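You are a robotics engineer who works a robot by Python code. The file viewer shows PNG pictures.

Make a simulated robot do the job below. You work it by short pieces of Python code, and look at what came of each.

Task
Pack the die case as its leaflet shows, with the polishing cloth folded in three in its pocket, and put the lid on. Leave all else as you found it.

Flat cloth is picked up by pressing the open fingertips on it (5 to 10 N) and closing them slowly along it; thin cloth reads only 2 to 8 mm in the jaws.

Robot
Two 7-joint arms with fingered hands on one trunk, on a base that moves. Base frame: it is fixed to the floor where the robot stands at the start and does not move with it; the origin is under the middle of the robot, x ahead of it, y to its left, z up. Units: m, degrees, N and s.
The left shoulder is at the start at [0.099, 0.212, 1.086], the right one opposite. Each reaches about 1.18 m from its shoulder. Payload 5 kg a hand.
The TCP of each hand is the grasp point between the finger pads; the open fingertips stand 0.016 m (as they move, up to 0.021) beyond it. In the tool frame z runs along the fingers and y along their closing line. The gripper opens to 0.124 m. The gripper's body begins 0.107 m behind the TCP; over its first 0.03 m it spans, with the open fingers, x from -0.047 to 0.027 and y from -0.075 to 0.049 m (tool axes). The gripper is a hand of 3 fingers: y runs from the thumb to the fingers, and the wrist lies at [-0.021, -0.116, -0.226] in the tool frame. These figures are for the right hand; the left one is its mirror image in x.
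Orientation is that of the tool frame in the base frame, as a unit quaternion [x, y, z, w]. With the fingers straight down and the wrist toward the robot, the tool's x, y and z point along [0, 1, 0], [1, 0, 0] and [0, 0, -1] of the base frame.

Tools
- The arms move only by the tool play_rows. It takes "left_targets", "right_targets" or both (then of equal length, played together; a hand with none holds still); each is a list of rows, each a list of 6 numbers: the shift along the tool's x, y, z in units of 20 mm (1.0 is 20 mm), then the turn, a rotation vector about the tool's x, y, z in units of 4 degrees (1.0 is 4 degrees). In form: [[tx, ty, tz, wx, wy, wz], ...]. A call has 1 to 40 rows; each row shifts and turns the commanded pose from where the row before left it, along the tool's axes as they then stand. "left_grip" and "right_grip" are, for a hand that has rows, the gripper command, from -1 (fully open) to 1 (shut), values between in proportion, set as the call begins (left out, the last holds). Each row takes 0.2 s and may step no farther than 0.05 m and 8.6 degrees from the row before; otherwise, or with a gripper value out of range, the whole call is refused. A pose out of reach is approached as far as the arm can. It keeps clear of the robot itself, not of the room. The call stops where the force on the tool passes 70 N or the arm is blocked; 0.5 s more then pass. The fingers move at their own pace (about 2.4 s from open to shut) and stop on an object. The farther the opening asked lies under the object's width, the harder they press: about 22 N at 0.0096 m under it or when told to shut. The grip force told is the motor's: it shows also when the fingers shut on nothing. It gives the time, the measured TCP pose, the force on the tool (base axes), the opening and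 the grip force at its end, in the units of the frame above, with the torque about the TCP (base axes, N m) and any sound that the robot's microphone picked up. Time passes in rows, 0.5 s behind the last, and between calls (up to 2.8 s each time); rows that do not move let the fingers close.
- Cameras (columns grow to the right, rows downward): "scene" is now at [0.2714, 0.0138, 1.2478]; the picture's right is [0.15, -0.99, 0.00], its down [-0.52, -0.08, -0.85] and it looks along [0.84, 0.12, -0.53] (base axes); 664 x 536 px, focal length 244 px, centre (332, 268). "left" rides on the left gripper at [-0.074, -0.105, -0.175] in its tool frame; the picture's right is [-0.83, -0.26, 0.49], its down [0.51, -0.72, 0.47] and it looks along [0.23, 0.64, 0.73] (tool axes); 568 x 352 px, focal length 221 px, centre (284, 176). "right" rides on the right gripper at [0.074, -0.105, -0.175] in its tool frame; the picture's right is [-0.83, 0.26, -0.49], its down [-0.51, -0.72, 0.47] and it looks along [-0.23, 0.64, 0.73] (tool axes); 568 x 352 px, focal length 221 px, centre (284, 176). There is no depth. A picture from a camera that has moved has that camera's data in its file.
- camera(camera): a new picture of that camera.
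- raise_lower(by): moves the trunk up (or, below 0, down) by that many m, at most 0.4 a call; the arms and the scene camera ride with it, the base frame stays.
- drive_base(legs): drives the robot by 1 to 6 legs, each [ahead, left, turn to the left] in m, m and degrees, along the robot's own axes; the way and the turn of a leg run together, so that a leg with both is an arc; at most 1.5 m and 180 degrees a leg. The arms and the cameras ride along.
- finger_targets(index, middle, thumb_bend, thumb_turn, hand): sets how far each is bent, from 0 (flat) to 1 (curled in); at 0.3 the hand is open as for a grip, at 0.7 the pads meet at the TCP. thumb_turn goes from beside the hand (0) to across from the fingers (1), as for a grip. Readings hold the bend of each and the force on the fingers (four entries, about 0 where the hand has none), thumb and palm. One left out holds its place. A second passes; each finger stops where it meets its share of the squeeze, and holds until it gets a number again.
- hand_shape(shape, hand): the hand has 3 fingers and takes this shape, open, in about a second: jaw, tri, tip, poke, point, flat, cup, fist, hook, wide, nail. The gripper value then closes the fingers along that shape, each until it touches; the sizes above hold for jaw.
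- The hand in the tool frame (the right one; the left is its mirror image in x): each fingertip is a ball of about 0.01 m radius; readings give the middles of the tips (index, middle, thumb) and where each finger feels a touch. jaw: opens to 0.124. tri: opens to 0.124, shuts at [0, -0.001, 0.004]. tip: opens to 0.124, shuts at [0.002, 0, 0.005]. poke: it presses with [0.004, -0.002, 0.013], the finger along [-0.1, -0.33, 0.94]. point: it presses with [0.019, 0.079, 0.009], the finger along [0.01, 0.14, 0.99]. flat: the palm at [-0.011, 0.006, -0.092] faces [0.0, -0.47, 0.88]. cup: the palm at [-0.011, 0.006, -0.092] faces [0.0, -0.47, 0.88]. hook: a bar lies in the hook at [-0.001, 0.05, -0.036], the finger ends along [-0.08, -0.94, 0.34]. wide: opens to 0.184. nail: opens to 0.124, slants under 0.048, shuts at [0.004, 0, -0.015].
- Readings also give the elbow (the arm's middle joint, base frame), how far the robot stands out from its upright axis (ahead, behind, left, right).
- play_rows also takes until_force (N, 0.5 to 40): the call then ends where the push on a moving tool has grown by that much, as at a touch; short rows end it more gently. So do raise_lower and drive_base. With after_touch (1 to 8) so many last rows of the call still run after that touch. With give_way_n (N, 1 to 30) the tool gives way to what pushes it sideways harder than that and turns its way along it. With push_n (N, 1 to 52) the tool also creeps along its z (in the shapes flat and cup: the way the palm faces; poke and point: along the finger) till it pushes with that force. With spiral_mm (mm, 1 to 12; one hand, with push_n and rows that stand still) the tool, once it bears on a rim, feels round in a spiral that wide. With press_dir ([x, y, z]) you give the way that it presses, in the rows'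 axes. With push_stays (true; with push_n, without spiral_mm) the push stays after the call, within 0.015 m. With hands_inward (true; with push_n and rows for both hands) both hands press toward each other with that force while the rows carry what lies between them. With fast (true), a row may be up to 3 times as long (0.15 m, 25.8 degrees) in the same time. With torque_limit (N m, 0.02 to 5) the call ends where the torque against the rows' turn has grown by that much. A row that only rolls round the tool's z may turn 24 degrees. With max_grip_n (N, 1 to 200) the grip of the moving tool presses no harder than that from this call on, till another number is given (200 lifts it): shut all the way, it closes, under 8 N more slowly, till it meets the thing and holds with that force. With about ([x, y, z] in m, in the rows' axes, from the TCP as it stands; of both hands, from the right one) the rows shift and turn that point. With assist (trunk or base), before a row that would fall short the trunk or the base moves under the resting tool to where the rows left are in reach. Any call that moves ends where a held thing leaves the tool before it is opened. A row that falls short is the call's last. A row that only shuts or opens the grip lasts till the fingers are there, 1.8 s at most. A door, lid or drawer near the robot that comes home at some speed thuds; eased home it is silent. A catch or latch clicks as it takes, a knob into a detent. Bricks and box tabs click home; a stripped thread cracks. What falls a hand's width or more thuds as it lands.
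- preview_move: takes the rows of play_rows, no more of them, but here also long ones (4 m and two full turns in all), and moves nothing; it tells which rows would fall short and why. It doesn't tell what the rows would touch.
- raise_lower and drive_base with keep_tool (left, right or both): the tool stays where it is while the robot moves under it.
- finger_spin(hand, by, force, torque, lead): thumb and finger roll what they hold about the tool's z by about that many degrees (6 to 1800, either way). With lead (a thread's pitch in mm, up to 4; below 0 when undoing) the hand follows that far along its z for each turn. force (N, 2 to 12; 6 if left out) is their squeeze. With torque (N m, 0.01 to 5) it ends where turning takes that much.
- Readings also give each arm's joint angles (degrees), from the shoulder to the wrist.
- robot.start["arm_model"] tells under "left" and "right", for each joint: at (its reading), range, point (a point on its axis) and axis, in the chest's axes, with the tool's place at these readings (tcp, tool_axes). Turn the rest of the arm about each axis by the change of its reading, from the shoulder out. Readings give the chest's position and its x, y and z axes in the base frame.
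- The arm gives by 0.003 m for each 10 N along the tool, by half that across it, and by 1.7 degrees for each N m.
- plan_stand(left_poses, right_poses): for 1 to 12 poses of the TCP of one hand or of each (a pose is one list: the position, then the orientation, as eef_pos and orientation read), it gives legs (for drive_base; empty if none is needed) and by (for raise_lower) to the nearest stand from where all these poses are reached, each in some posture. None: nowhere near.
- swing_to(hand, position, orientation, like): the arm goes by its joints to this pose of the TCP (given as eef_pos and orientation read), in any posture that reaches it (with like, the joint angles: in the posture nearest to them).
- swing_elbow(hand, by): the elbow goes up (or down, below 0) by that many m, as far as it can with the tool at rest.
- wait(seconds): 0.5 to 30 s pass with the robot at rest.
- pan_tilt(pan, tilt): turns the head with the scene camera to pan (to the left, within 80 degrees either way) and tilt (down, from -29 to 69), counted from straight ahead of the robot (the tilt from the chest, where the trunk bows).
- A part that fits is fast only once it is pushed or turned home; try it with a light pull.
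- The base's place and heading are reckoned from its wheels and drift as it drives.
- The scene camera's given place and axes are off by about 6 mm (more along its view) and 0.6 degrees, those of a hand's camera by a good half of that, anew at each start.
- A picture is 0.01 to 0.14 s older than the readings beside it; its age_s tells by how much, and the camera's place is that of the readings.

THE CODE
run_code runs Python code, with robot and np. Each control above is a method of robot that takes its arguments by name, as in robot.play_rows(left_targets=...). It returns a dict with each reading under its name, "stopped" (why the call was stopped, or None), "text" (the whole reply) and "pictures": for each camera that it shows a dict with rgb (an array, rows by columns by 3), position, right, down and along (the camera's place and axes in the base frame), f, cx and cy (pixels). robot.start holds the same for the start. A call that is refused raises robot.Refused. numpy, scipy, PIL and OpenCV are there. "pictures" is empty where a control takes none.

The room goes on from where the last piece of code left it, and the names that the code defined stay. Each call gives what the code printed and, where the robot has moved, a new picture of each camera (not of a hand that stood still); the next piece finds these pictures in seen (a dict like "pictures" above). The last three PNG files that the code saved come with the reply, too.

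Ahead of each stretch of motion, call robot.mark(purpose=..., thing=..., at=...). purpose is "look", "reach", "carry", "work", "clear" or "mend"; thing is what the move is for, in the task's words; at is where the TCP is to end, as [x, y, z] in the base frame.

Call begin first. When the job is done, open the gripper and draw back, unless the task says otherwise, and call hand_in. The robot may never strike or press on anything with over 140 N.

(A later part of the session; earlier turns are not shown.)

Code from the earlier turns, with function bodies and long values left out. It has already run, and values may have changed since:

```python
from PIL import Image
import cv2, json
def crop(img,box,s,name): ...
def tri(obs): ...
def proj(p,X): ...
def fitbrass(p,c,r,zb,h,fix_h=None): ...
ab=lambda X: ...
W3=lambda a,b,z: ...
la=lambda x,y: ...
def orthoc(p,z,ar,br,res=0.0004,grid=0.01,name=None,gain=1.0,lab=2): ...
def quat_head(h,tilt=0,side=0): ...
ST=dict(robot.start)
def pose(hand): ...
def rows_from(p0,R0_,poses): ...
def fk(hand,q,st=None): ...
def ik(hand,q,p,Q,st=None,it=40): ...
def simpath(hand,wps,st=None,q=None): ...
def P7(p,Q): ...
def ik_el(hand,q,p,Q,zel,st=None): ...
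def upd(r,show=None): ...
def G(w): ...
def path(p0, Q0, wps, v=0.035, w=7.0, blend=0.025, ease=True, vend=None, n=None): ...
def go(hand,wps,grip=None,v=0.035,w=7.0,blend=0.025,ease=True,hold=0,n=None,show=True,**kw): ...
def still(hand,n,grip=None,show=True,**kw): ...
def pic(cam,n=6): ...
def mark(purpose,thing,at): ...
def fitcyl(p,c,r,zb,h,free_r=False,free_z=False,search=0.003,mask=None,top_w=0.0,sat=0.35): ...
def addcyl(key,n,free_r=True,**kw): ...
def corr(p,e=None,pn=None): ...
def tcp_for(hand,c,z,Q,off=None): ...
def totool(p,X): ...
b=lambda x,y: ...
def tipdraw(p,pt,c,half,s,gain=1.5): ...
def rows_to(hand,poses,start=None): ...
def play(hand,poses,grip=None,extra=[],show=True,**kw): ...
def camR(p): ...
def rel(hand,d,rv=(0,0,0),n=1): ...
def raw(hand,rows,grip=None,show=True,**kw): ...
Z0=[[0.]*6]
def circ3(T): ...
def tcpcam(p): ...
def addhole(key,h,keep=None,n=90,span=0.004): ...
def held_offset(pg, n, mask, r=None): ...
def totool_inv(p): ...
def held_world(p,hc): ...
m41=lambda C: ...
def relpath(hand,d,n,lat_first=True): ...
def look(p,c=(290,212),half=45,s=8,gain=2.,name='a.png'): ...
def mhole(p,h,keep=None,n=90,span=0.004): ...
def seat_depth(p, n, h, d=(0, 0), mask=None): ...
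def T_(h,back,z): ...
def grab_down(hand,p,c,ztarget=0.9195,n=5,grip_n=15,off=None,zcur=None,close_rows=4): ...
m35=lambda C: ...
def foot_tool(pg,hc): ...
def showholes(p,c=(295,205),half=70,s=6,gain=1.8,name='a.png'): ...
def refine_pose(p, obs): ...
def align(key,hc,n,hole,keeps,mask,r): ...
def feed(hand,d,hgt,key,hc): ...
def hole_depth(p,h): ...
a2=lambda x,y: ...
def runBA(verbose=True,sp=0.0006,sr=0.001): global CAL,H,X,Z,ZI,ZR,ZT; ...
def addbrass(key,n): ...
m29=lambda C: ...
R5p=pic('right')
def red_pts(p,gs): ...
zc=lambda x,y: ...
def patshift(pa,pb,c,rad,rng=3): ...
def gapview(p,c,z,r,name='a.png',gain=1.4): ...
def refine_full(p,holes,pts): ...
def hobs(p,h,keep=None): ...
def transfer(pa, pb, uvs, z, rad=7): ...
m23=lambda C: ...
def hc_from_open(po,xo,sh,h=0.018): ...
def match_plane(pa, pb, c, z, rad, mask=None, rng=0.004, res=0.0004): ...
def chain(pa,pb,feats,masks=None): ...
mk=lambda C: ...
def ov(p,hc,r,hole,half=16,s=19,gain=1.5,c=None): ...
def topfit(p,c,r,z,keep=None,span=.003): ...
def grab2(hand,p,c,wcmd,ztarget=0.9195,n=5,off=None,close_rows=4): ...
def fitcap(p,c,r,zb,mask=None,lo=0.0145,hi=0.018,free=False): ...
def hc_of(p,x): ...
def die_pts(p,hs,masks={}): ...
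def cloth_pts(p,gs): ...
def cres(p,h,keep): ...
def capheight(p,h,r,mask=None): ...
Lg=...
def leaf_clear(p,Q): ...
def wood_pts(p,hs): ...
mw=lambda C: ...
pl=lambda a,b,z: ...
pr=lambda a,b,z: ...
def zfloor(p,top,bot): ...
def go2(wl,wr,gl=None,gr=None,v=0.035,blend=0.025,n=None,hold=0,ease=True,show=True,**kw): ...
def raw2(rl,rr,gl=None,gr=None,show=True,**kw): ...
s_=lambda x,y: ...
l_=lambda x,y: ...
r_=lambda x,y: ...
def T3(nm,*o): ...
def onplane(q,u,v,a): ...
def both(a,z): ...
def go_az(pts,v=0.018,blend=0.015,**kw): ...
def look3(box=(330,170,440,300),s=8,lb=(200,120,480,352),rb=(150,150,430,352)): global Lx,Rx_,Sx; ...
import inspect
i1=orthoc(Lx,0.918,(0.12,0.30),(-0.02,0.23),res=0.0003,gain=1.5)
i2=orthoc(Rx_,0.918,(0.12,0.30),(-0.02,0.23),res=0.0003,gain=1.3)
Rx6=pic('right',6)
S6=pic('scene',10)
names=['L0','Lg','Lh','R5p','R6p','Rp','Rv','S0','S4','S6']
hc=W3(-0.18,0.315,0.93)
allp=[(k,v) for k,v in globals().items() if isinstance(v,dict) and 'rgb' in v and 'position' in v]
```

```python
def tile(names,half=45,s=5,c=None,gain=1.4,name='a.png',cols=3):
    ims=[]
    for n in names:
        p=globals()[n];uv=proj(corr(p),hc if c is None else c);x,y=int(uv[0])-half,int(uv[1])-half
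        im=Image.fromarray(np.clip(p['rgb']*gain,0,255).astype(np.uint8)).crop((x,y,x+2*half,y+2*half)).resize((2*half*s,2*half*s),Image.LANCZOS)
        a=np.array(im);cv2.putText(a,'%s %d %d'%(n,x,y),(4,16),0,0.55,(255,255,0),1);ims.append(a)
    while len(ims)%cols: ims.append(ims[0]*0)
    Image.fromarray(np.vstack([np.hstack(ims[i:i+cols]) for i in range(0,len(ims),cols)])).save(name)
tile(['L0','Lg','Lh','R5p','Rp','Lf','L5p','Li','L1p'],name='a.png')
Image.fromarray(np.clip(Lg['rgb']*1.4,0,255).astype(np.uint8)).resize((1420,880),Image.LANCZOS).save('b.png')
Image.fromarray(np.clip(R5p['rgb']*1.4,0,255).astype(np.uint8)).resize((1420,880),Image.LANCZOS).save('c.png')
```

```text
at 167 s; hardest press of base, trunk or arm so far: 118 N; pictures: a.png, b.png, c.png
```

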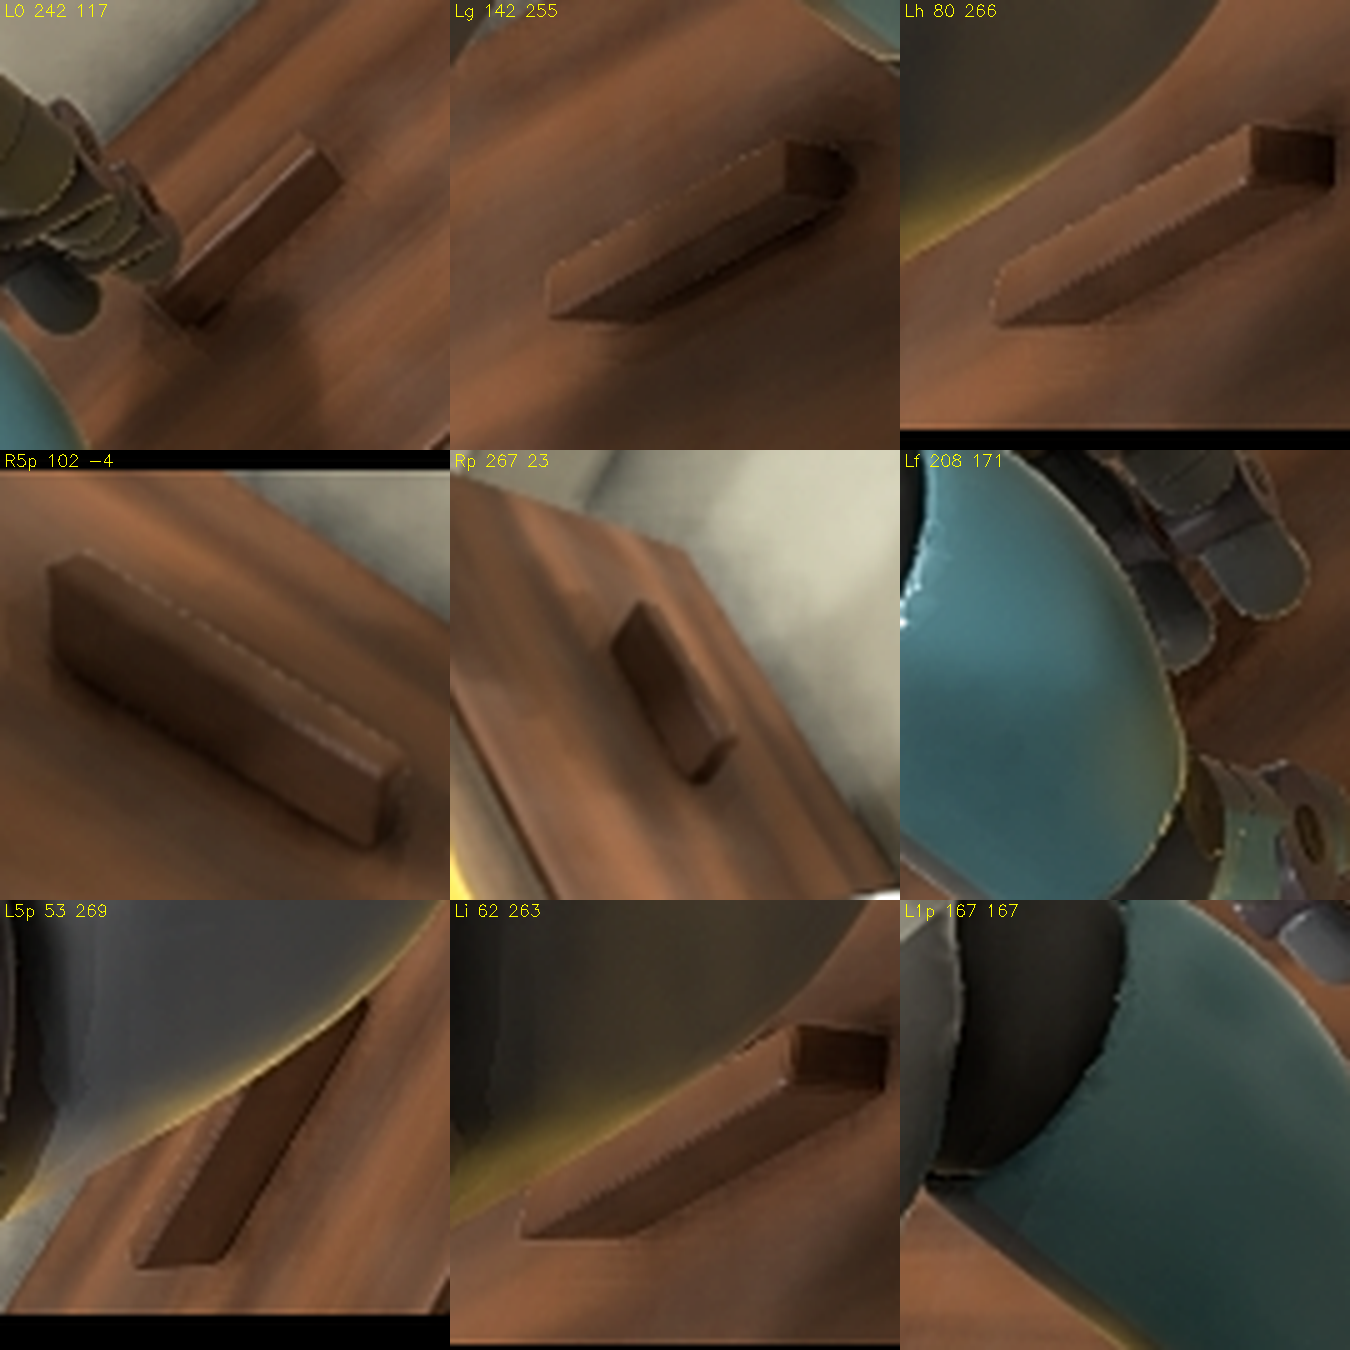

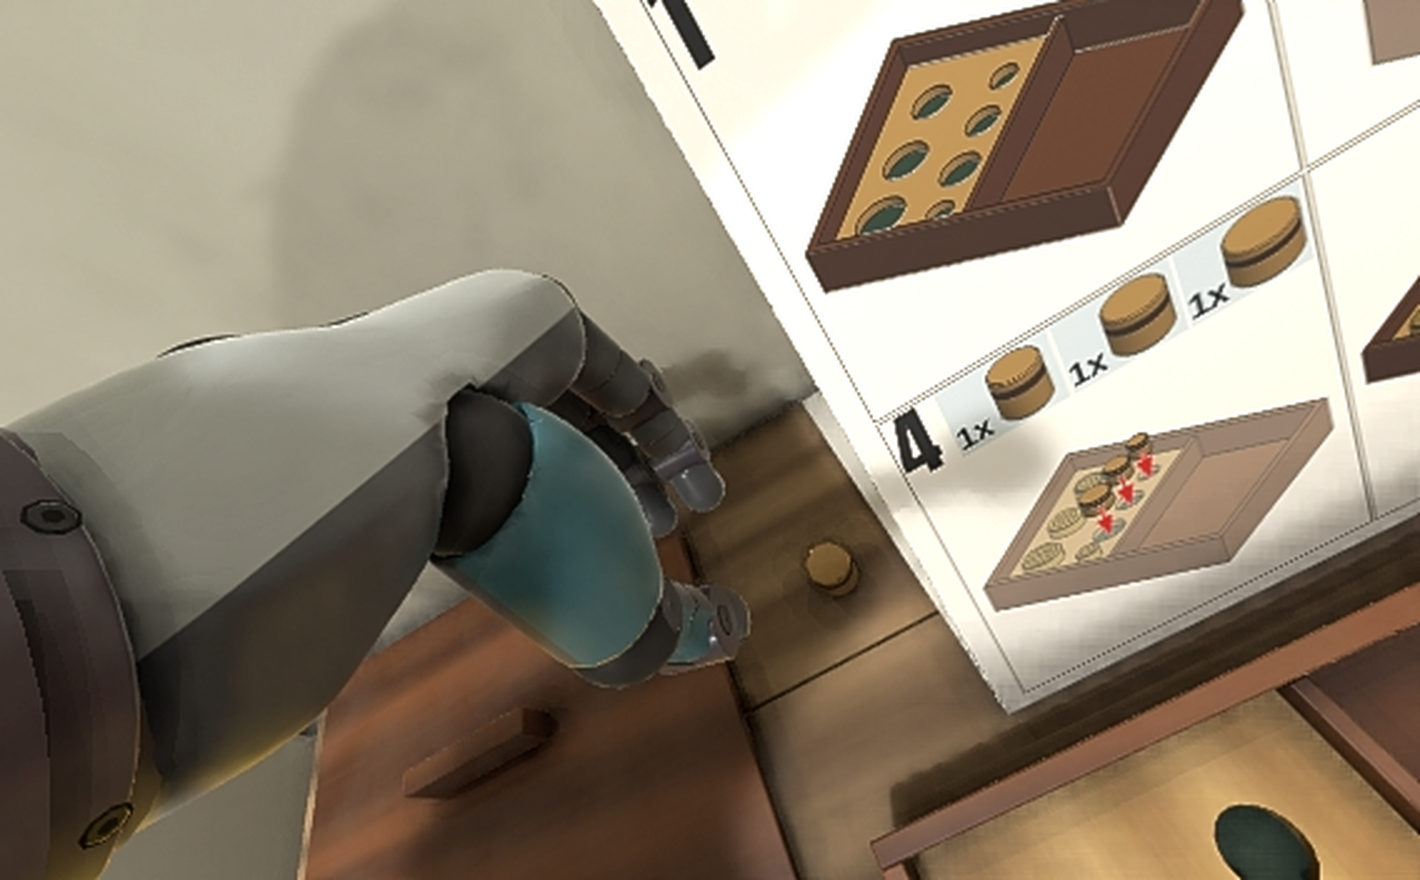

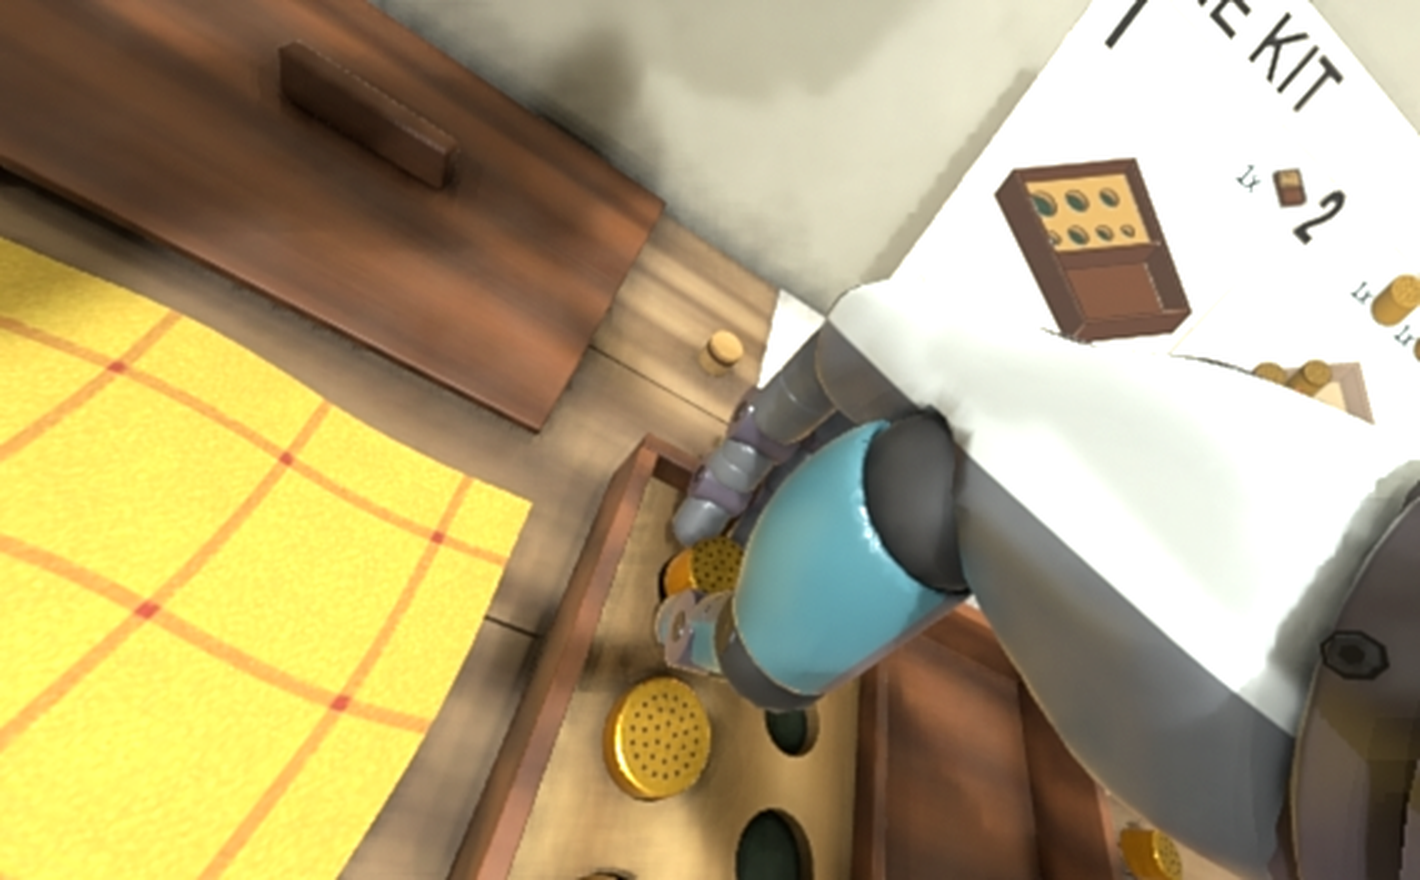

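```python
from scipy.optimize import least_squares
T={'L0':(242,117,0,0,dict(TFR=(318,147),TBR=(303,131),BFR=(344,180),TFL=(158,302),BFL=(188,330))),
'Lg':(142,255,450,0,dict(TFR=(786,193),TBR=(785,141),BFR=(848,196),TFL=(549,317),TBL=(548,272),BFL=(638,321))),
'Lh':(80,266,900,0,dict(TFR=(1250,181),TBR=(1252,124),BFR=(1333,187),BBR=(1334,135),TFL=(998,325),TBL=(1001,269),BFL=(1093,322))),
'R5p':(102,-4,0,450,dict(TFL=(50,570),TBL=(76,550),BFL=(52,665),TFR=(383,784),TBR=(405,760),BFR=(372,851))),
'Rp':(267,23,450,450,dict(TFL=(639,599),BFL=(610,645),TFR=(722,748),BFR=(697,787))),
'L5p':(53,269,0,900,dict(TFL=(138,1268),BFL=(222,1260),BFR=(369,1003))),
'Li':(62,263,450,900,dict(TFR=(791,1083),TBR=(793,1024),BFR=(883,1092),BBR=(886,1034),TFL=(522,1237),BFL=(630,1237)))}
def hcorner(x,k):
    a,b,th,L,Wd,z0,z1=x;u=(L/2 if k[2]=='R' else -L/2);v=(Wd/2 if k[1]=='B' else -Wd/2)
    return W3(a+u*np.cos(th)-v*np.sin(th),b+u*np.sin(th)+v*np.cos(th),z1 if k[0]=='T' else z0)
def resid(x,pr_=False):
    out=[]
    for i,(n,(x0,y0,ox,oy,d)) in enumerate(T.items()):
        q=corr(globals()[n]);off=x[7+2*i:9+2*i]
        for k,(u,v) in d.items(): out+=list((proj(q,hcorner(x[:7],k))+off-[x0+(u-ox)/5,y0+(v-oy)/5])/0.5)
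        out+=list(off/1.0)
    return np.array(out)
s=least_squares(resid,[-0.18,0.315,0,0.08,0.012,0.9115,0.936]+[0]*14,x_scale=[.001]*2+[.01]+[.001]*4+[1]*14)
print(s.x[:7].round(4),np.degrees(s.x[2]),s.x[7:].round(1),np.sqrt(np.mean(s.fun**2)))
HND=s.x[:7]
ims=[orthoc(globals()[n],0.9115,(-0.345,-0.015),(0.185,0.445),res=0.0005,gain=1.4) for n in ['R5p','L0','Lg','S6']]
Image.fromarray(np.vstack([np.hstack(ims[:2]),np.hstack(ims[2:])])).save('a.png')
```

```text
[-0.1771  0.3134 -0.0006  0.0775  0.0116  0.9126  0.9351] -0.032266778854566226 [ 0.  -0.5 -0.2  0.4  1.6 -0.5  0.1  0.1  0.8  0.4 -0.4 -0.4 -1.3  0.7] 1.2051285048050246
at 167 s; hardest press of base, trunk or arm so far: 118 N; pictures: a.png
```

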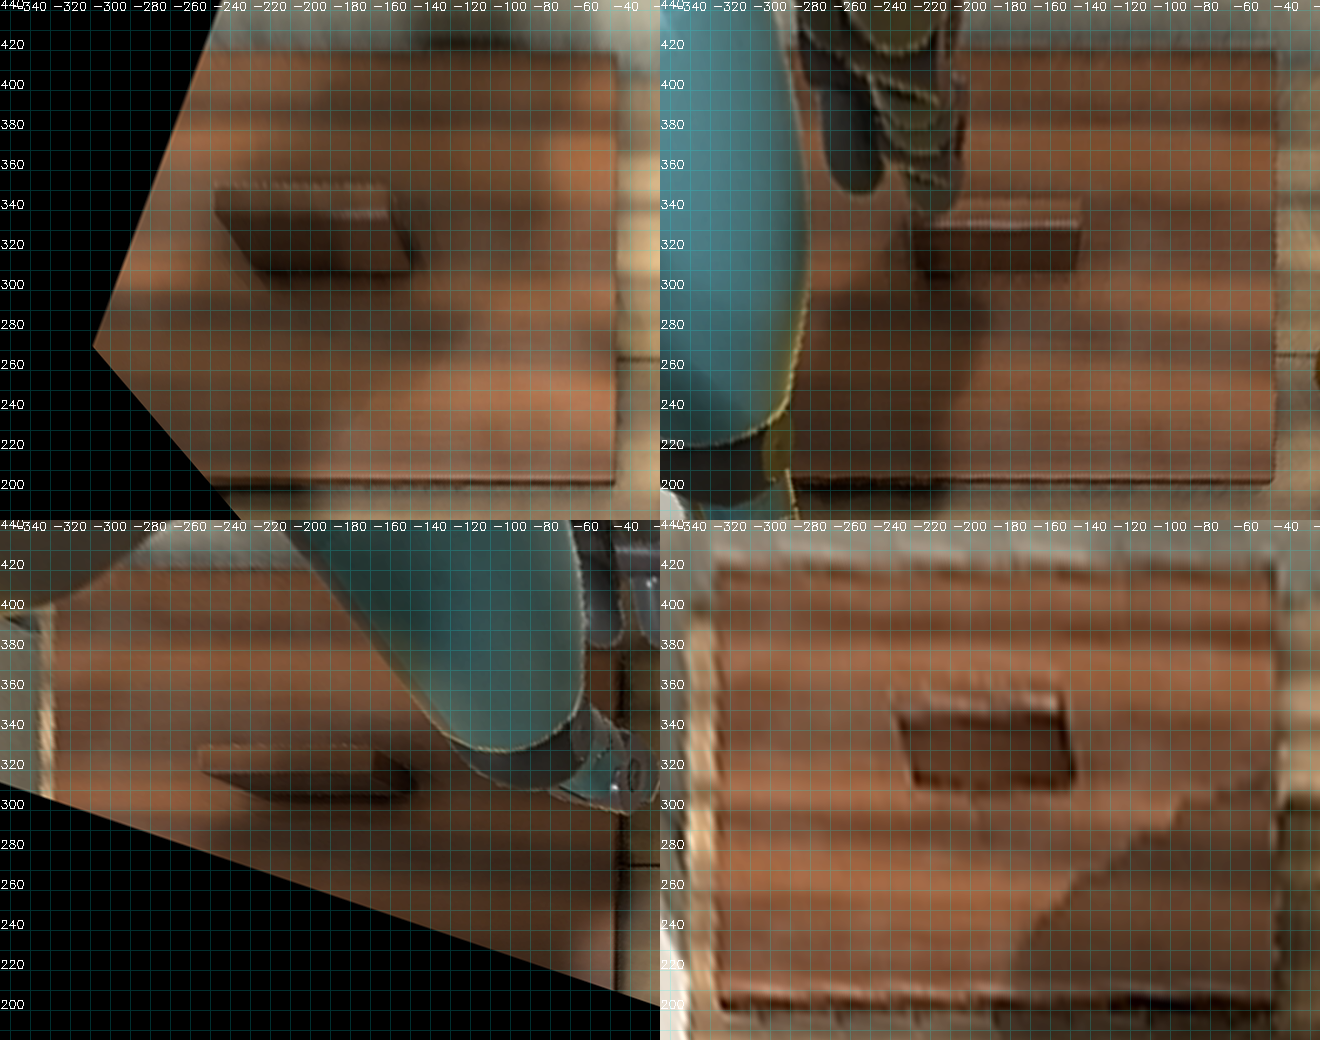

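```python
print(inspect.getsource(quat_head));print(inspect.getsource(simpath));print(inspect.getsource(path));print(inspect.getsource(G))
Qh=lambda h:quat_head(h) 
print(type(Qh(15.4)))
```

```text
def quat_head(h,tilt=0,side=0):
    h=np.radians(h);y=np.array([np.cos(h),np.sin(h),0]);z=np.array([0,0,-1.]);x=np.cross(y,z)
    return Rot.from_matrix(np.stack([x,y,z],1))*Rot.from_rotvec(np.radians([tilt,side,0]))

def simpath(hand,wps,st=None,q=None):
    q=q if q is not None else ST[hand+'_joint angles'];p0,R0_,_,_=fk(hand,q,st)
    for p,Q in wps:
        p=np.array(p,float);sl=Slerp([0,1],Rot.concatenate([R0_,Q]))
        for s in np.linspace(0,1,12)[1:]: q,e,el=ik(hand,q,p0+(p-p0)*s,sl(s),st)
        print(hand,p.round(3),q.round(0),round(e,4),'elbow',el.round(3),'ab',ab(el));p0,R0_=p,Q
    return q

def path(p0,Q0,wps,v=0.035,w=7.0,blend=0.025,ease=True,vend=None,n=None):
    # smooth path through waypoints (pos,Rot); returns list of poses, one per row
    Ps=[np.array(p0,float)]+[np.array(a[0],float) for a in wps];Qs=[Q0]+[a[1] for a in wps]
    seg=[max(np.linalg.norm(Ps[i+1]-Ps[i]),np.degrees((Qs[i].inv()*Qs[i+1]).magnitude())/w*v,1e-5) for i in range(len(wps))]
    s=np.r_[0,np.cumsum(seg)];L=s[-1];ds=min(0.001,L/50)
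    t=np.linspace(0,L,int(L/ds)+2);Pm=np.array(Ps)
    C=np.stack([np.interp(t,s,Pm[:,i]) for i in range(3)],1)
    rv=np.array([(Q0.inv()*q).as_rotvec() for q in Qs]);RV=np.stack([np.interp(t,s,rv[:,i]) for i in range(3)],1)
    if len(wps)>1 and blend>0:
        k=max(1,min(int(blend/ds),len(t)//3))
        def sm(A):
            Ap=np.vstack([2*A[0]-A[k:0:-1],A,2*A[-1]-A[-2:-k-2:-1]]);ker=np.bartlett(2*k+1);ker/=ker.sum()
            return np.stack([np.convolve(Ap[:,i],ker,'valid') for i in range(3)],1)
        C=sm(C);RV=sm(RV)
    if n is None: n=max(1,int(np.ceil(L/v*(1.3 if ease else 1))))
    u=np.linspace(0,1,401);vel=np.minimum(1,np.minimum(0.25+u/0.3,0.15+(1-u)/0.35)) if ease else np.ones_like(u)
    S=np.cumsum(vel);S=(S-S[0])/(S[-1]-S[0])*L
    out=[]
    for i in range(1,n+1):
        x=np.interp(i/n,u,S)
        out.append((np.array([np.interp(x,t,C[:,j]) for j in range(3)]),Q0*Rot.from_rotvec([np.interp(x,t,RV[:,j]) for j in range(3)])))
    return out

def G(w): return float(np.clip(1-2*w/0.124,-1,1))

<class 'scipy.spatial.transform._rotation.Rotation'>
at 167 s; hardest press of base, trunk or arm so far: 118 N; pictures: none, as the robot has not moved
```

```python
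QLID=Qh(15.4)
wl=[(W3(0.02,0.17,1.03),Qh(-42)),(W3(-0.15,0.28,1.01),Qh(10)),(W3(-0.177,0.3134,0.975),QLID)]
q=simpath('left',wl+[(W3(-0.177,0.3134,0.93),QLID),(W3(-0.177,0.30,0.99),QLID),(W3(-0.10,0.12,0.995),QLID),(W3(0.1417,0.1015,0.985),QLID),(W3(0.1417,0.1015,0.965),QLID),(W3(0.1,0.0,1.1),QLID)])
wr=[(W3(0.25,0.03,1.03),Qh(100)),(W3(0.40,0.0,1.04),Qh(90))]
simpath('right',wr)
print([(j['range']) for j in robot.start['arm_model']['left']['joints']] if 'joints' in robot.start['arm_model']['left'] else robot.start['arm_model']['left'].keys())
(pL,QL0),(pR,QR0)=pose('left'),pose('right')
n=len(path(pL,QL0,wl,0.04,7,0.04));print(n)
r=robot.preview_move(left_targets=rows_from(pL,QL0,path(pL,QL0,wl,0.04,7,0.04,n=n)),right_targets=rows_from(pR,QR0,path(pR,QR0,wr,0.04,7,0.04,n=n)));print(r['text'])
print(ST['chest'] if 'chest' in ST else [k for k in ST])
```

```text
left [0.828 0.136 1.03 ] [112.  45. -74.  94.  82. -64.   6.] 0.0 elbow [0.438 0.527 1.175] ab [-0.4606 -0.1021]
left [0.889 0.329 1.01 ] [113.  52. -78.  90.  58. -72.  50.] 0.0 elbow [0.4   0.566 1.182] ab [-0.5084 -0.1283]
left [0.914 0.364 0.975] [111.  51. -79.  84.  56. -70.  52.] 0.0 elbow [0.406 0.56  1.17 ] ab [-0.501  -0.1247]
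left [0.914 0.364 0.93 ] [108.  51. -80.  84.  54. -67.  53.] 0.0 elbow [0.404 0.559 1.153] ab [-0.5005 -0.1264]
left [0.901 0.36  0.99 ] [112.  52. -78.  87.  56. -72.  53.] 0.0 elbow [0.399 0.567 1.176] ab [-0.5091 -0.1292]
left [0.748 0.238 0.995] [111.  56. -79. 115.  52. -86.  74.] 0.0 elbow [0.375 0.587 1.176] ab [-0.5353 -0.1472]
left [0.795 0.    0.985] [113.  28. -82. 102.  48. -94.  85.] 0.0 elbow [0.517 0.401 1.165] ab [-0.3181 -0.0596]
left [0.795 0.    0.965] [112.  28. -83. 101.  47. -93.  86.] 0.0 elbow [0.516 0.401 1.155] ab [-0.3189 -0.0608]
left [0.686 0.014 1.1  ] [ 119.   31.  -75.  117.   59. -108.   91.] 0.0 elbow [0.506 0.429 1.22 ] ab [-0.3483 -0.0628]
right [ 0.754 -0.123  1.03 ] [114.  42. -77.  87. 117. -79. -57.] 0.0001 elbow [ 0.455 -0.508  1.186] ab [ 0.5422 -0.3608]
right [ 0.765 -0.276  1.04 ] [114.  54. -76.  84. 118. -81. -60.] 0.0 elbow [ 0.391 -0.576  1.192] ab [ 0.5902 -0.4409]
dict_keys(['at', 'range', 'point', 'axis', 'slides', 'tcp', 'tool_axes'])
18
every row is in reach
left fingertips at the last pose, as now bent (base frame): [[0.934, 0.362, 0.972], [0.929, 0.385, 0.971], [0.896, 0.36, 0.973]]
right fingertips at the last pose, as now bent (base frame): [[0.758, -0.257, 1.034], [0.781, -0.257, 1.034], [0.766, -0.296, 1.036]]
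['stopped', 'text', 'clock', 'left_eef_pos', 'left_orientation', 'left_ft_force', 'left_moment', 'left_gripper_width', 'left_grip_force', 'left_shape', 'left_bend', 'left_finger forces', 'left_fingertips', 'left_joint angles', 'left_elbow', 'right_eef_pos', 'right_orientation', 'right_ft_force', 'right_moment', 'right_gripper_width', 'right_grip_force', 'right_shape', 'right_bend', 'right_finger forces', 'right_fingertips', 'right_joint angles', 'right_elbow', 'trunk travel left (down, up)', 'robot x, y, heading', 'stands out', 'chest position', 'chest axes', 'head pan, tilt', 'pictures', 'arm_model', "left joints allow a turn about the tool's z of", 'stopped in row 18 (left hand)', 'left_mean force', 'right_mean force', 'stopped in row 8 (left hand)', 'stopped in row 9 (left hand)', 'the right forearm leant on something, up to 142 N', 'hardest press of base, trunk or arm so far', 'stops so far', 'stopped (right hand)', "right joints allow a turn about the tool's z of", 'stopped in row 6 (right hand)', 'stopped in row 7 (right hand)', 'stopped in row 8 (right hand)', 'stopped in row 3 (right hand)', 'stopped in row 7 (left hand)', 'left_touch']
at 167 s; hardest press of base, trunk or arm so far: 118 N; pictures: scene
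```

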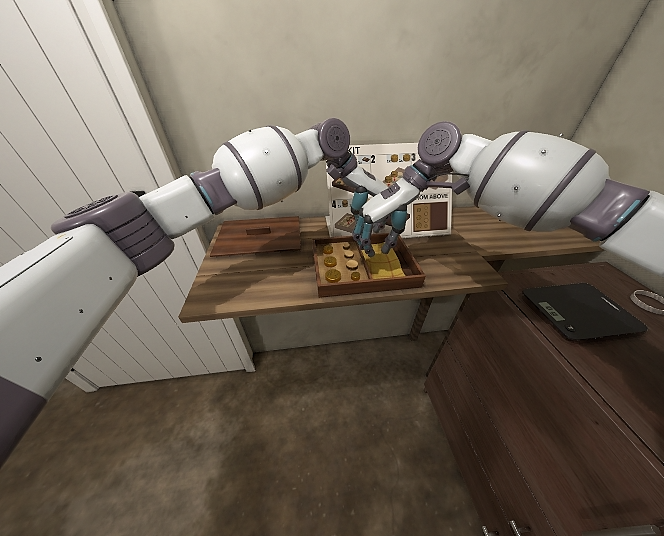

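```python
print(robot.start['arm_model']['left']['range'])
wl_all=wl+[(W3(-0.177,0.3134,0.93),QLID),(W3(-0.177,0.30,0.99),QLID),(W3(-0.10,0.12,0.995),QLID),(W3(0.1417,0.1015,0.985),QLID),(W3(0.1417,0.1015,0.96),QLID)]
P_=[];p0,Q0=pL,QL0
r=robot.preview_move(left_targets=rows_from(pL,QL0,wl_all));print(r['text'])
```

```text
[[-66.0, 170.0], [-23.0, 147.0], [-147.0, 147.0], [2.0, 144.0], [-164.0, 164.0], [-115.0, 115.0], [-172.0, 172.0]]
every row is in reach
left fingertips at the last pose, as now bent (base frame): [[0.814, -0.001, 0.955], [0.809, 0.022, 0.954], [0.777, -0.004, 0.956]]
at 167 s; hardest press of base, trunk or arm so far: 118 N; pictures: scene
```

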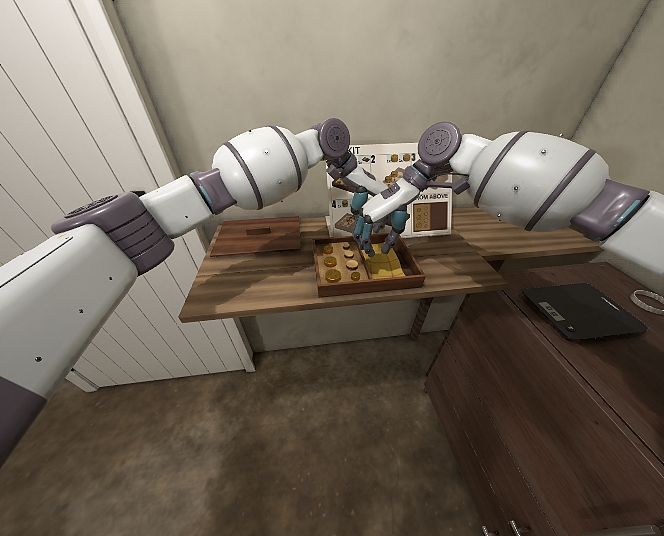

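```python
wl=[(W3(0.02,0.17,1.03),Qh(-42)),(W3(-0.15,0.28,1.01),Qh(10)),(W3(-0.177,0.3134,0.972),QLID)]
wr=[(W3(0.25,0.03,1.03),Qh(100)),(W3(0.385,0.0,1.04),Qh(90))]
mark('reach','lid',W3(-0.177,0.3134,0.93))
go2(wl,wr,gl=G(0.04),gr=G(0.05),v=0.04,blend=0.04)
La=pic('left',6);Ra=pic('right',6);Sa2=pic('scene',6)
crop(np.clip(La['rgb']*1.3,0,255).astype(np.uint8),(0,0,568,352),2,'a.png')
crop(np.clip(Ra['rgb']*1.3,0,255).astype(np.uint8),(130,60,430,300),4,'b.png')
crop(Sa2['rgb'],(305,225,435,305),9,'c.png')
```

```text
left t 171.0 pos [0.9137 0.3662 0.9714] ab [-0.1793  0.3135] head 15.3 z [ 0.004  0.002 -1.   ] F [-0.2, -0.1, 0.7] M [0.01, -0.01, 0.0] w 0.0358 gf 0.0
   q [110.6, 50.7, -78.1, 83.7, 55.5, -69.8, 51.5] elbow [0.4064, 0.5618, 1.168] ff [0.0, 0.1, 0.0, 0.0, 0.1, 0.0] tips [[-0.0077, 0.029, 0.0046], [0.0157, 0.0299, 0.0055], [0.0, -0.0299, 0.0045]]
    ["left joints allow a turn about the tool's z of: [120.0, -120.0]", "right joints allow a turn about the tool's z of: [220.0, -120.0]", 'hardest press of base, trunk or arm so far: 118 N', 'stops so far: 1']
right t 171.0 pos [ 0.7626 -0.2608  1.0391] ab [0.3851 0.0013] head 90.5 z [-0.006  0.002 -1.   ] F [-0.1, 0.4, 1.3] M [0.0, 0.0, -0.01] w 0.0493 gf 0.1
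   q [113.9, 52.7, -75.2, 84.5, 117.6, -81.0, -59.1] elbow [0.3918, -0.5721, 1.1923] ff [0.0, 0.0, 0.1, 0.0, 0.0, 0.0] tips [[0.0084, 0.034, 0.0049], [-0.0143, 0.035, 0.0047], [0.0001, -0.0356, 0.0032]]
    ['']
at 171 s; hardest press of base, trunk or arm so far: 118 N; pictures: scene, right, left, a.png, b.png, c.png
```

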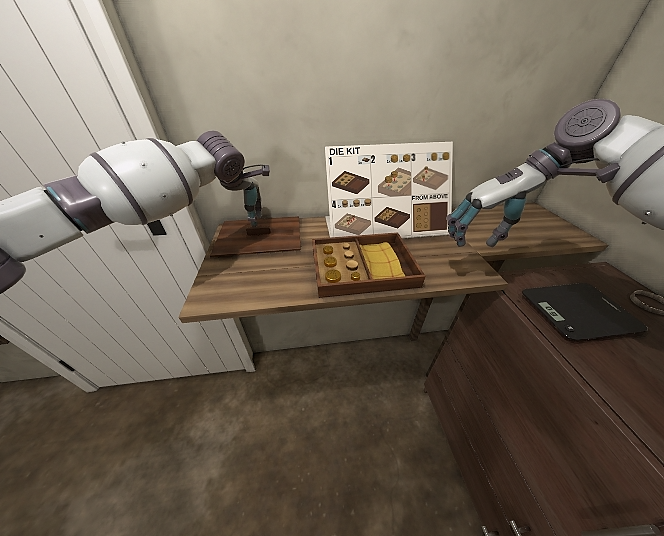

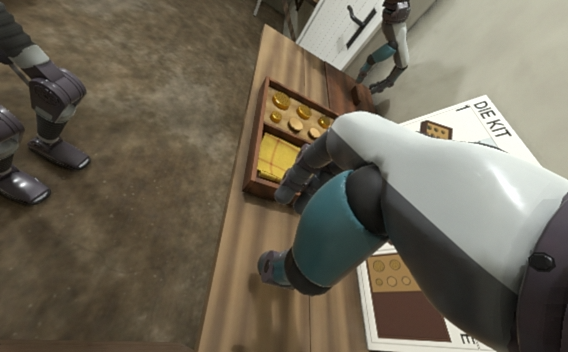

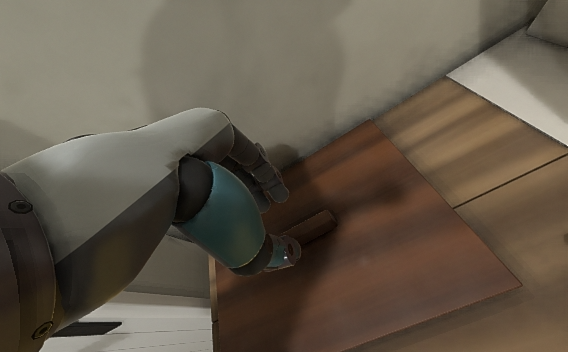

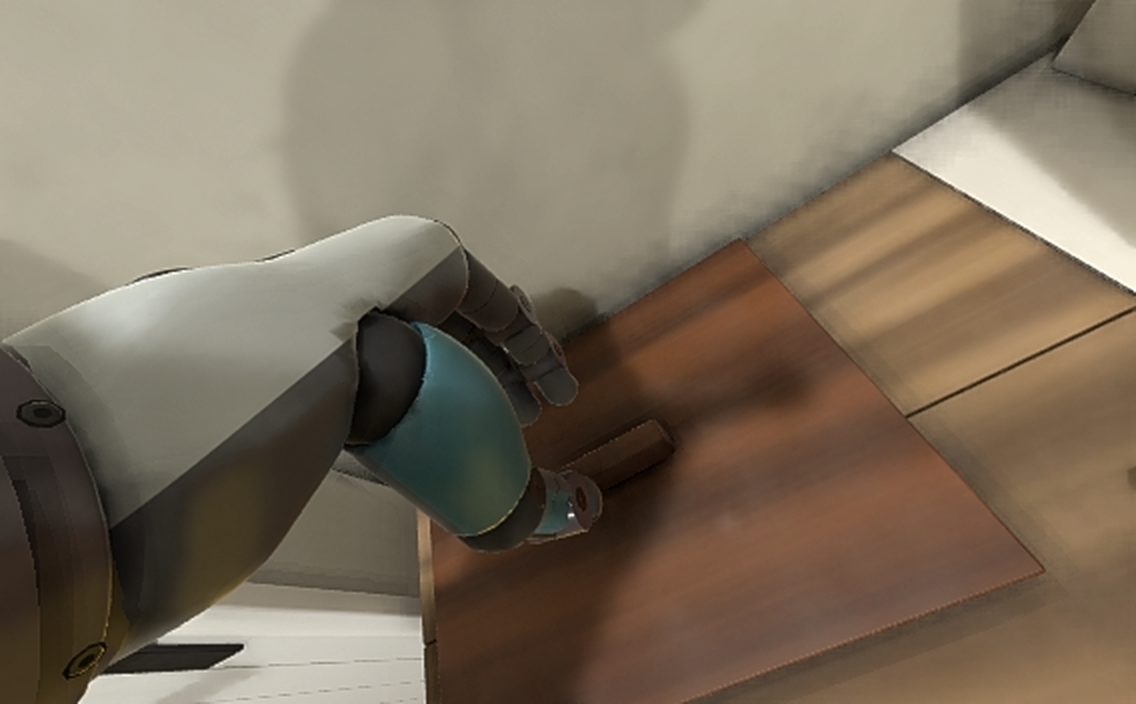

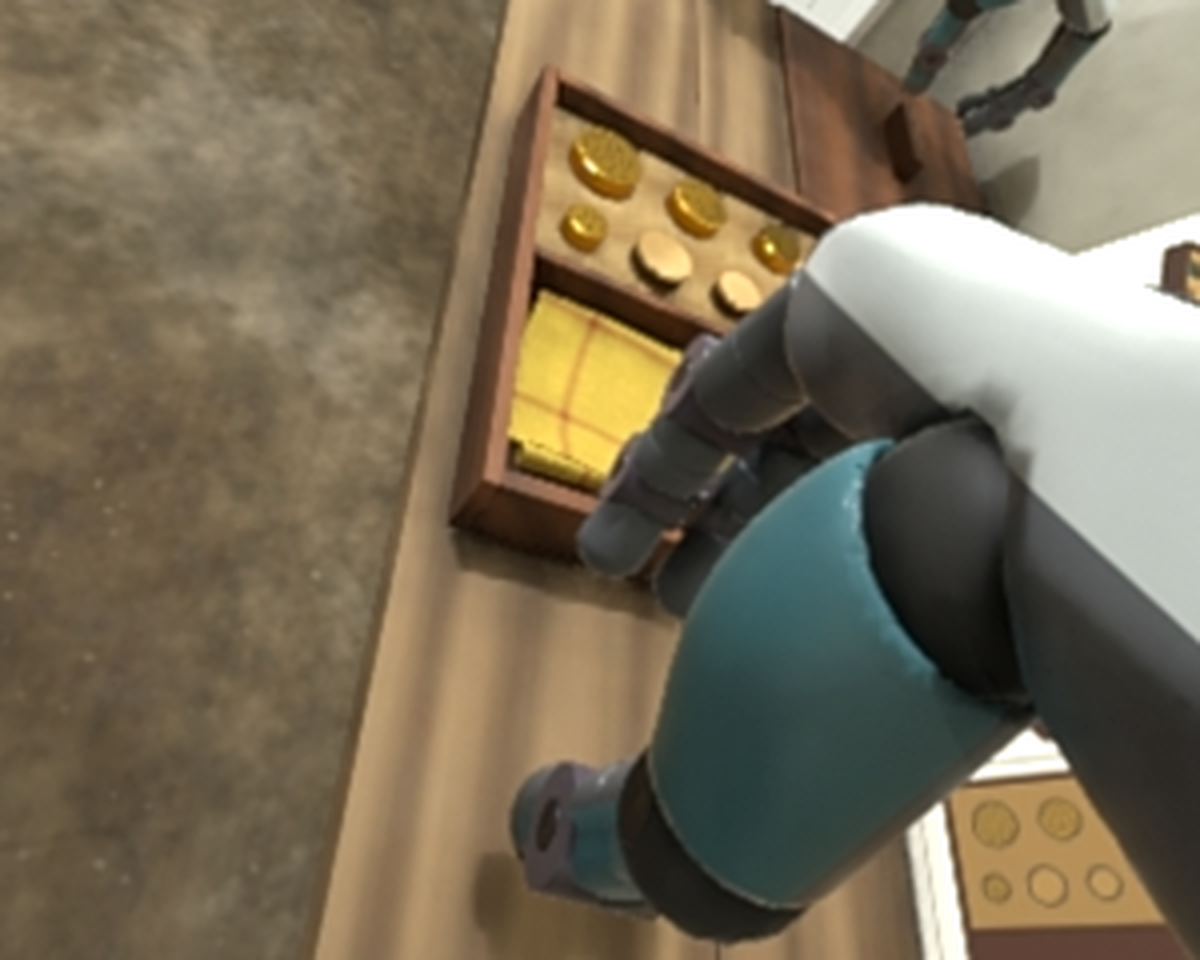

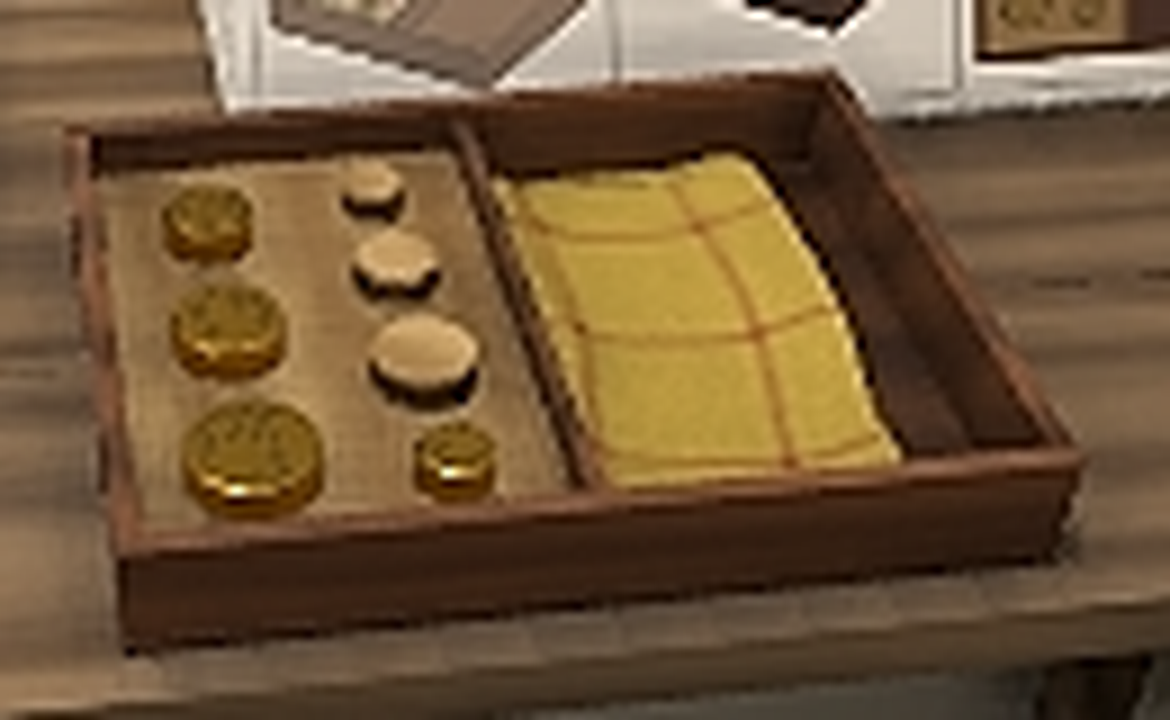

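```python
crop(Sa2['rgb'],(320,138,460,300),8,'a.png')
orthoc(La,0.9115,(-0.345,-0.015),(0.185,0.445),res=0.00028,gain=1.6,name='b.png')
im=cv2.resize(np.clip(La['rgb']*1.8,0,255).astype(np.uint8)[190:290,260:360],None,fx=8,fy=8,interpolation=cv2.INTER_CUBIC)
q=corr(La)
for k in ['TFR','TBR','BFR','BBR','TFL','TBL']:
    u=(proj(q,hcorner(HND,k))-[260,190])*8;cv2.circle(im,tuple(int(x) for x in u),4,(0,255,0),1)
Image.fromarray(im).save('c.png')
```

```text
at 171 s; hardest press of base, trunk or arm so far: 118 N; pictures: a.png, b.png, c.png
```

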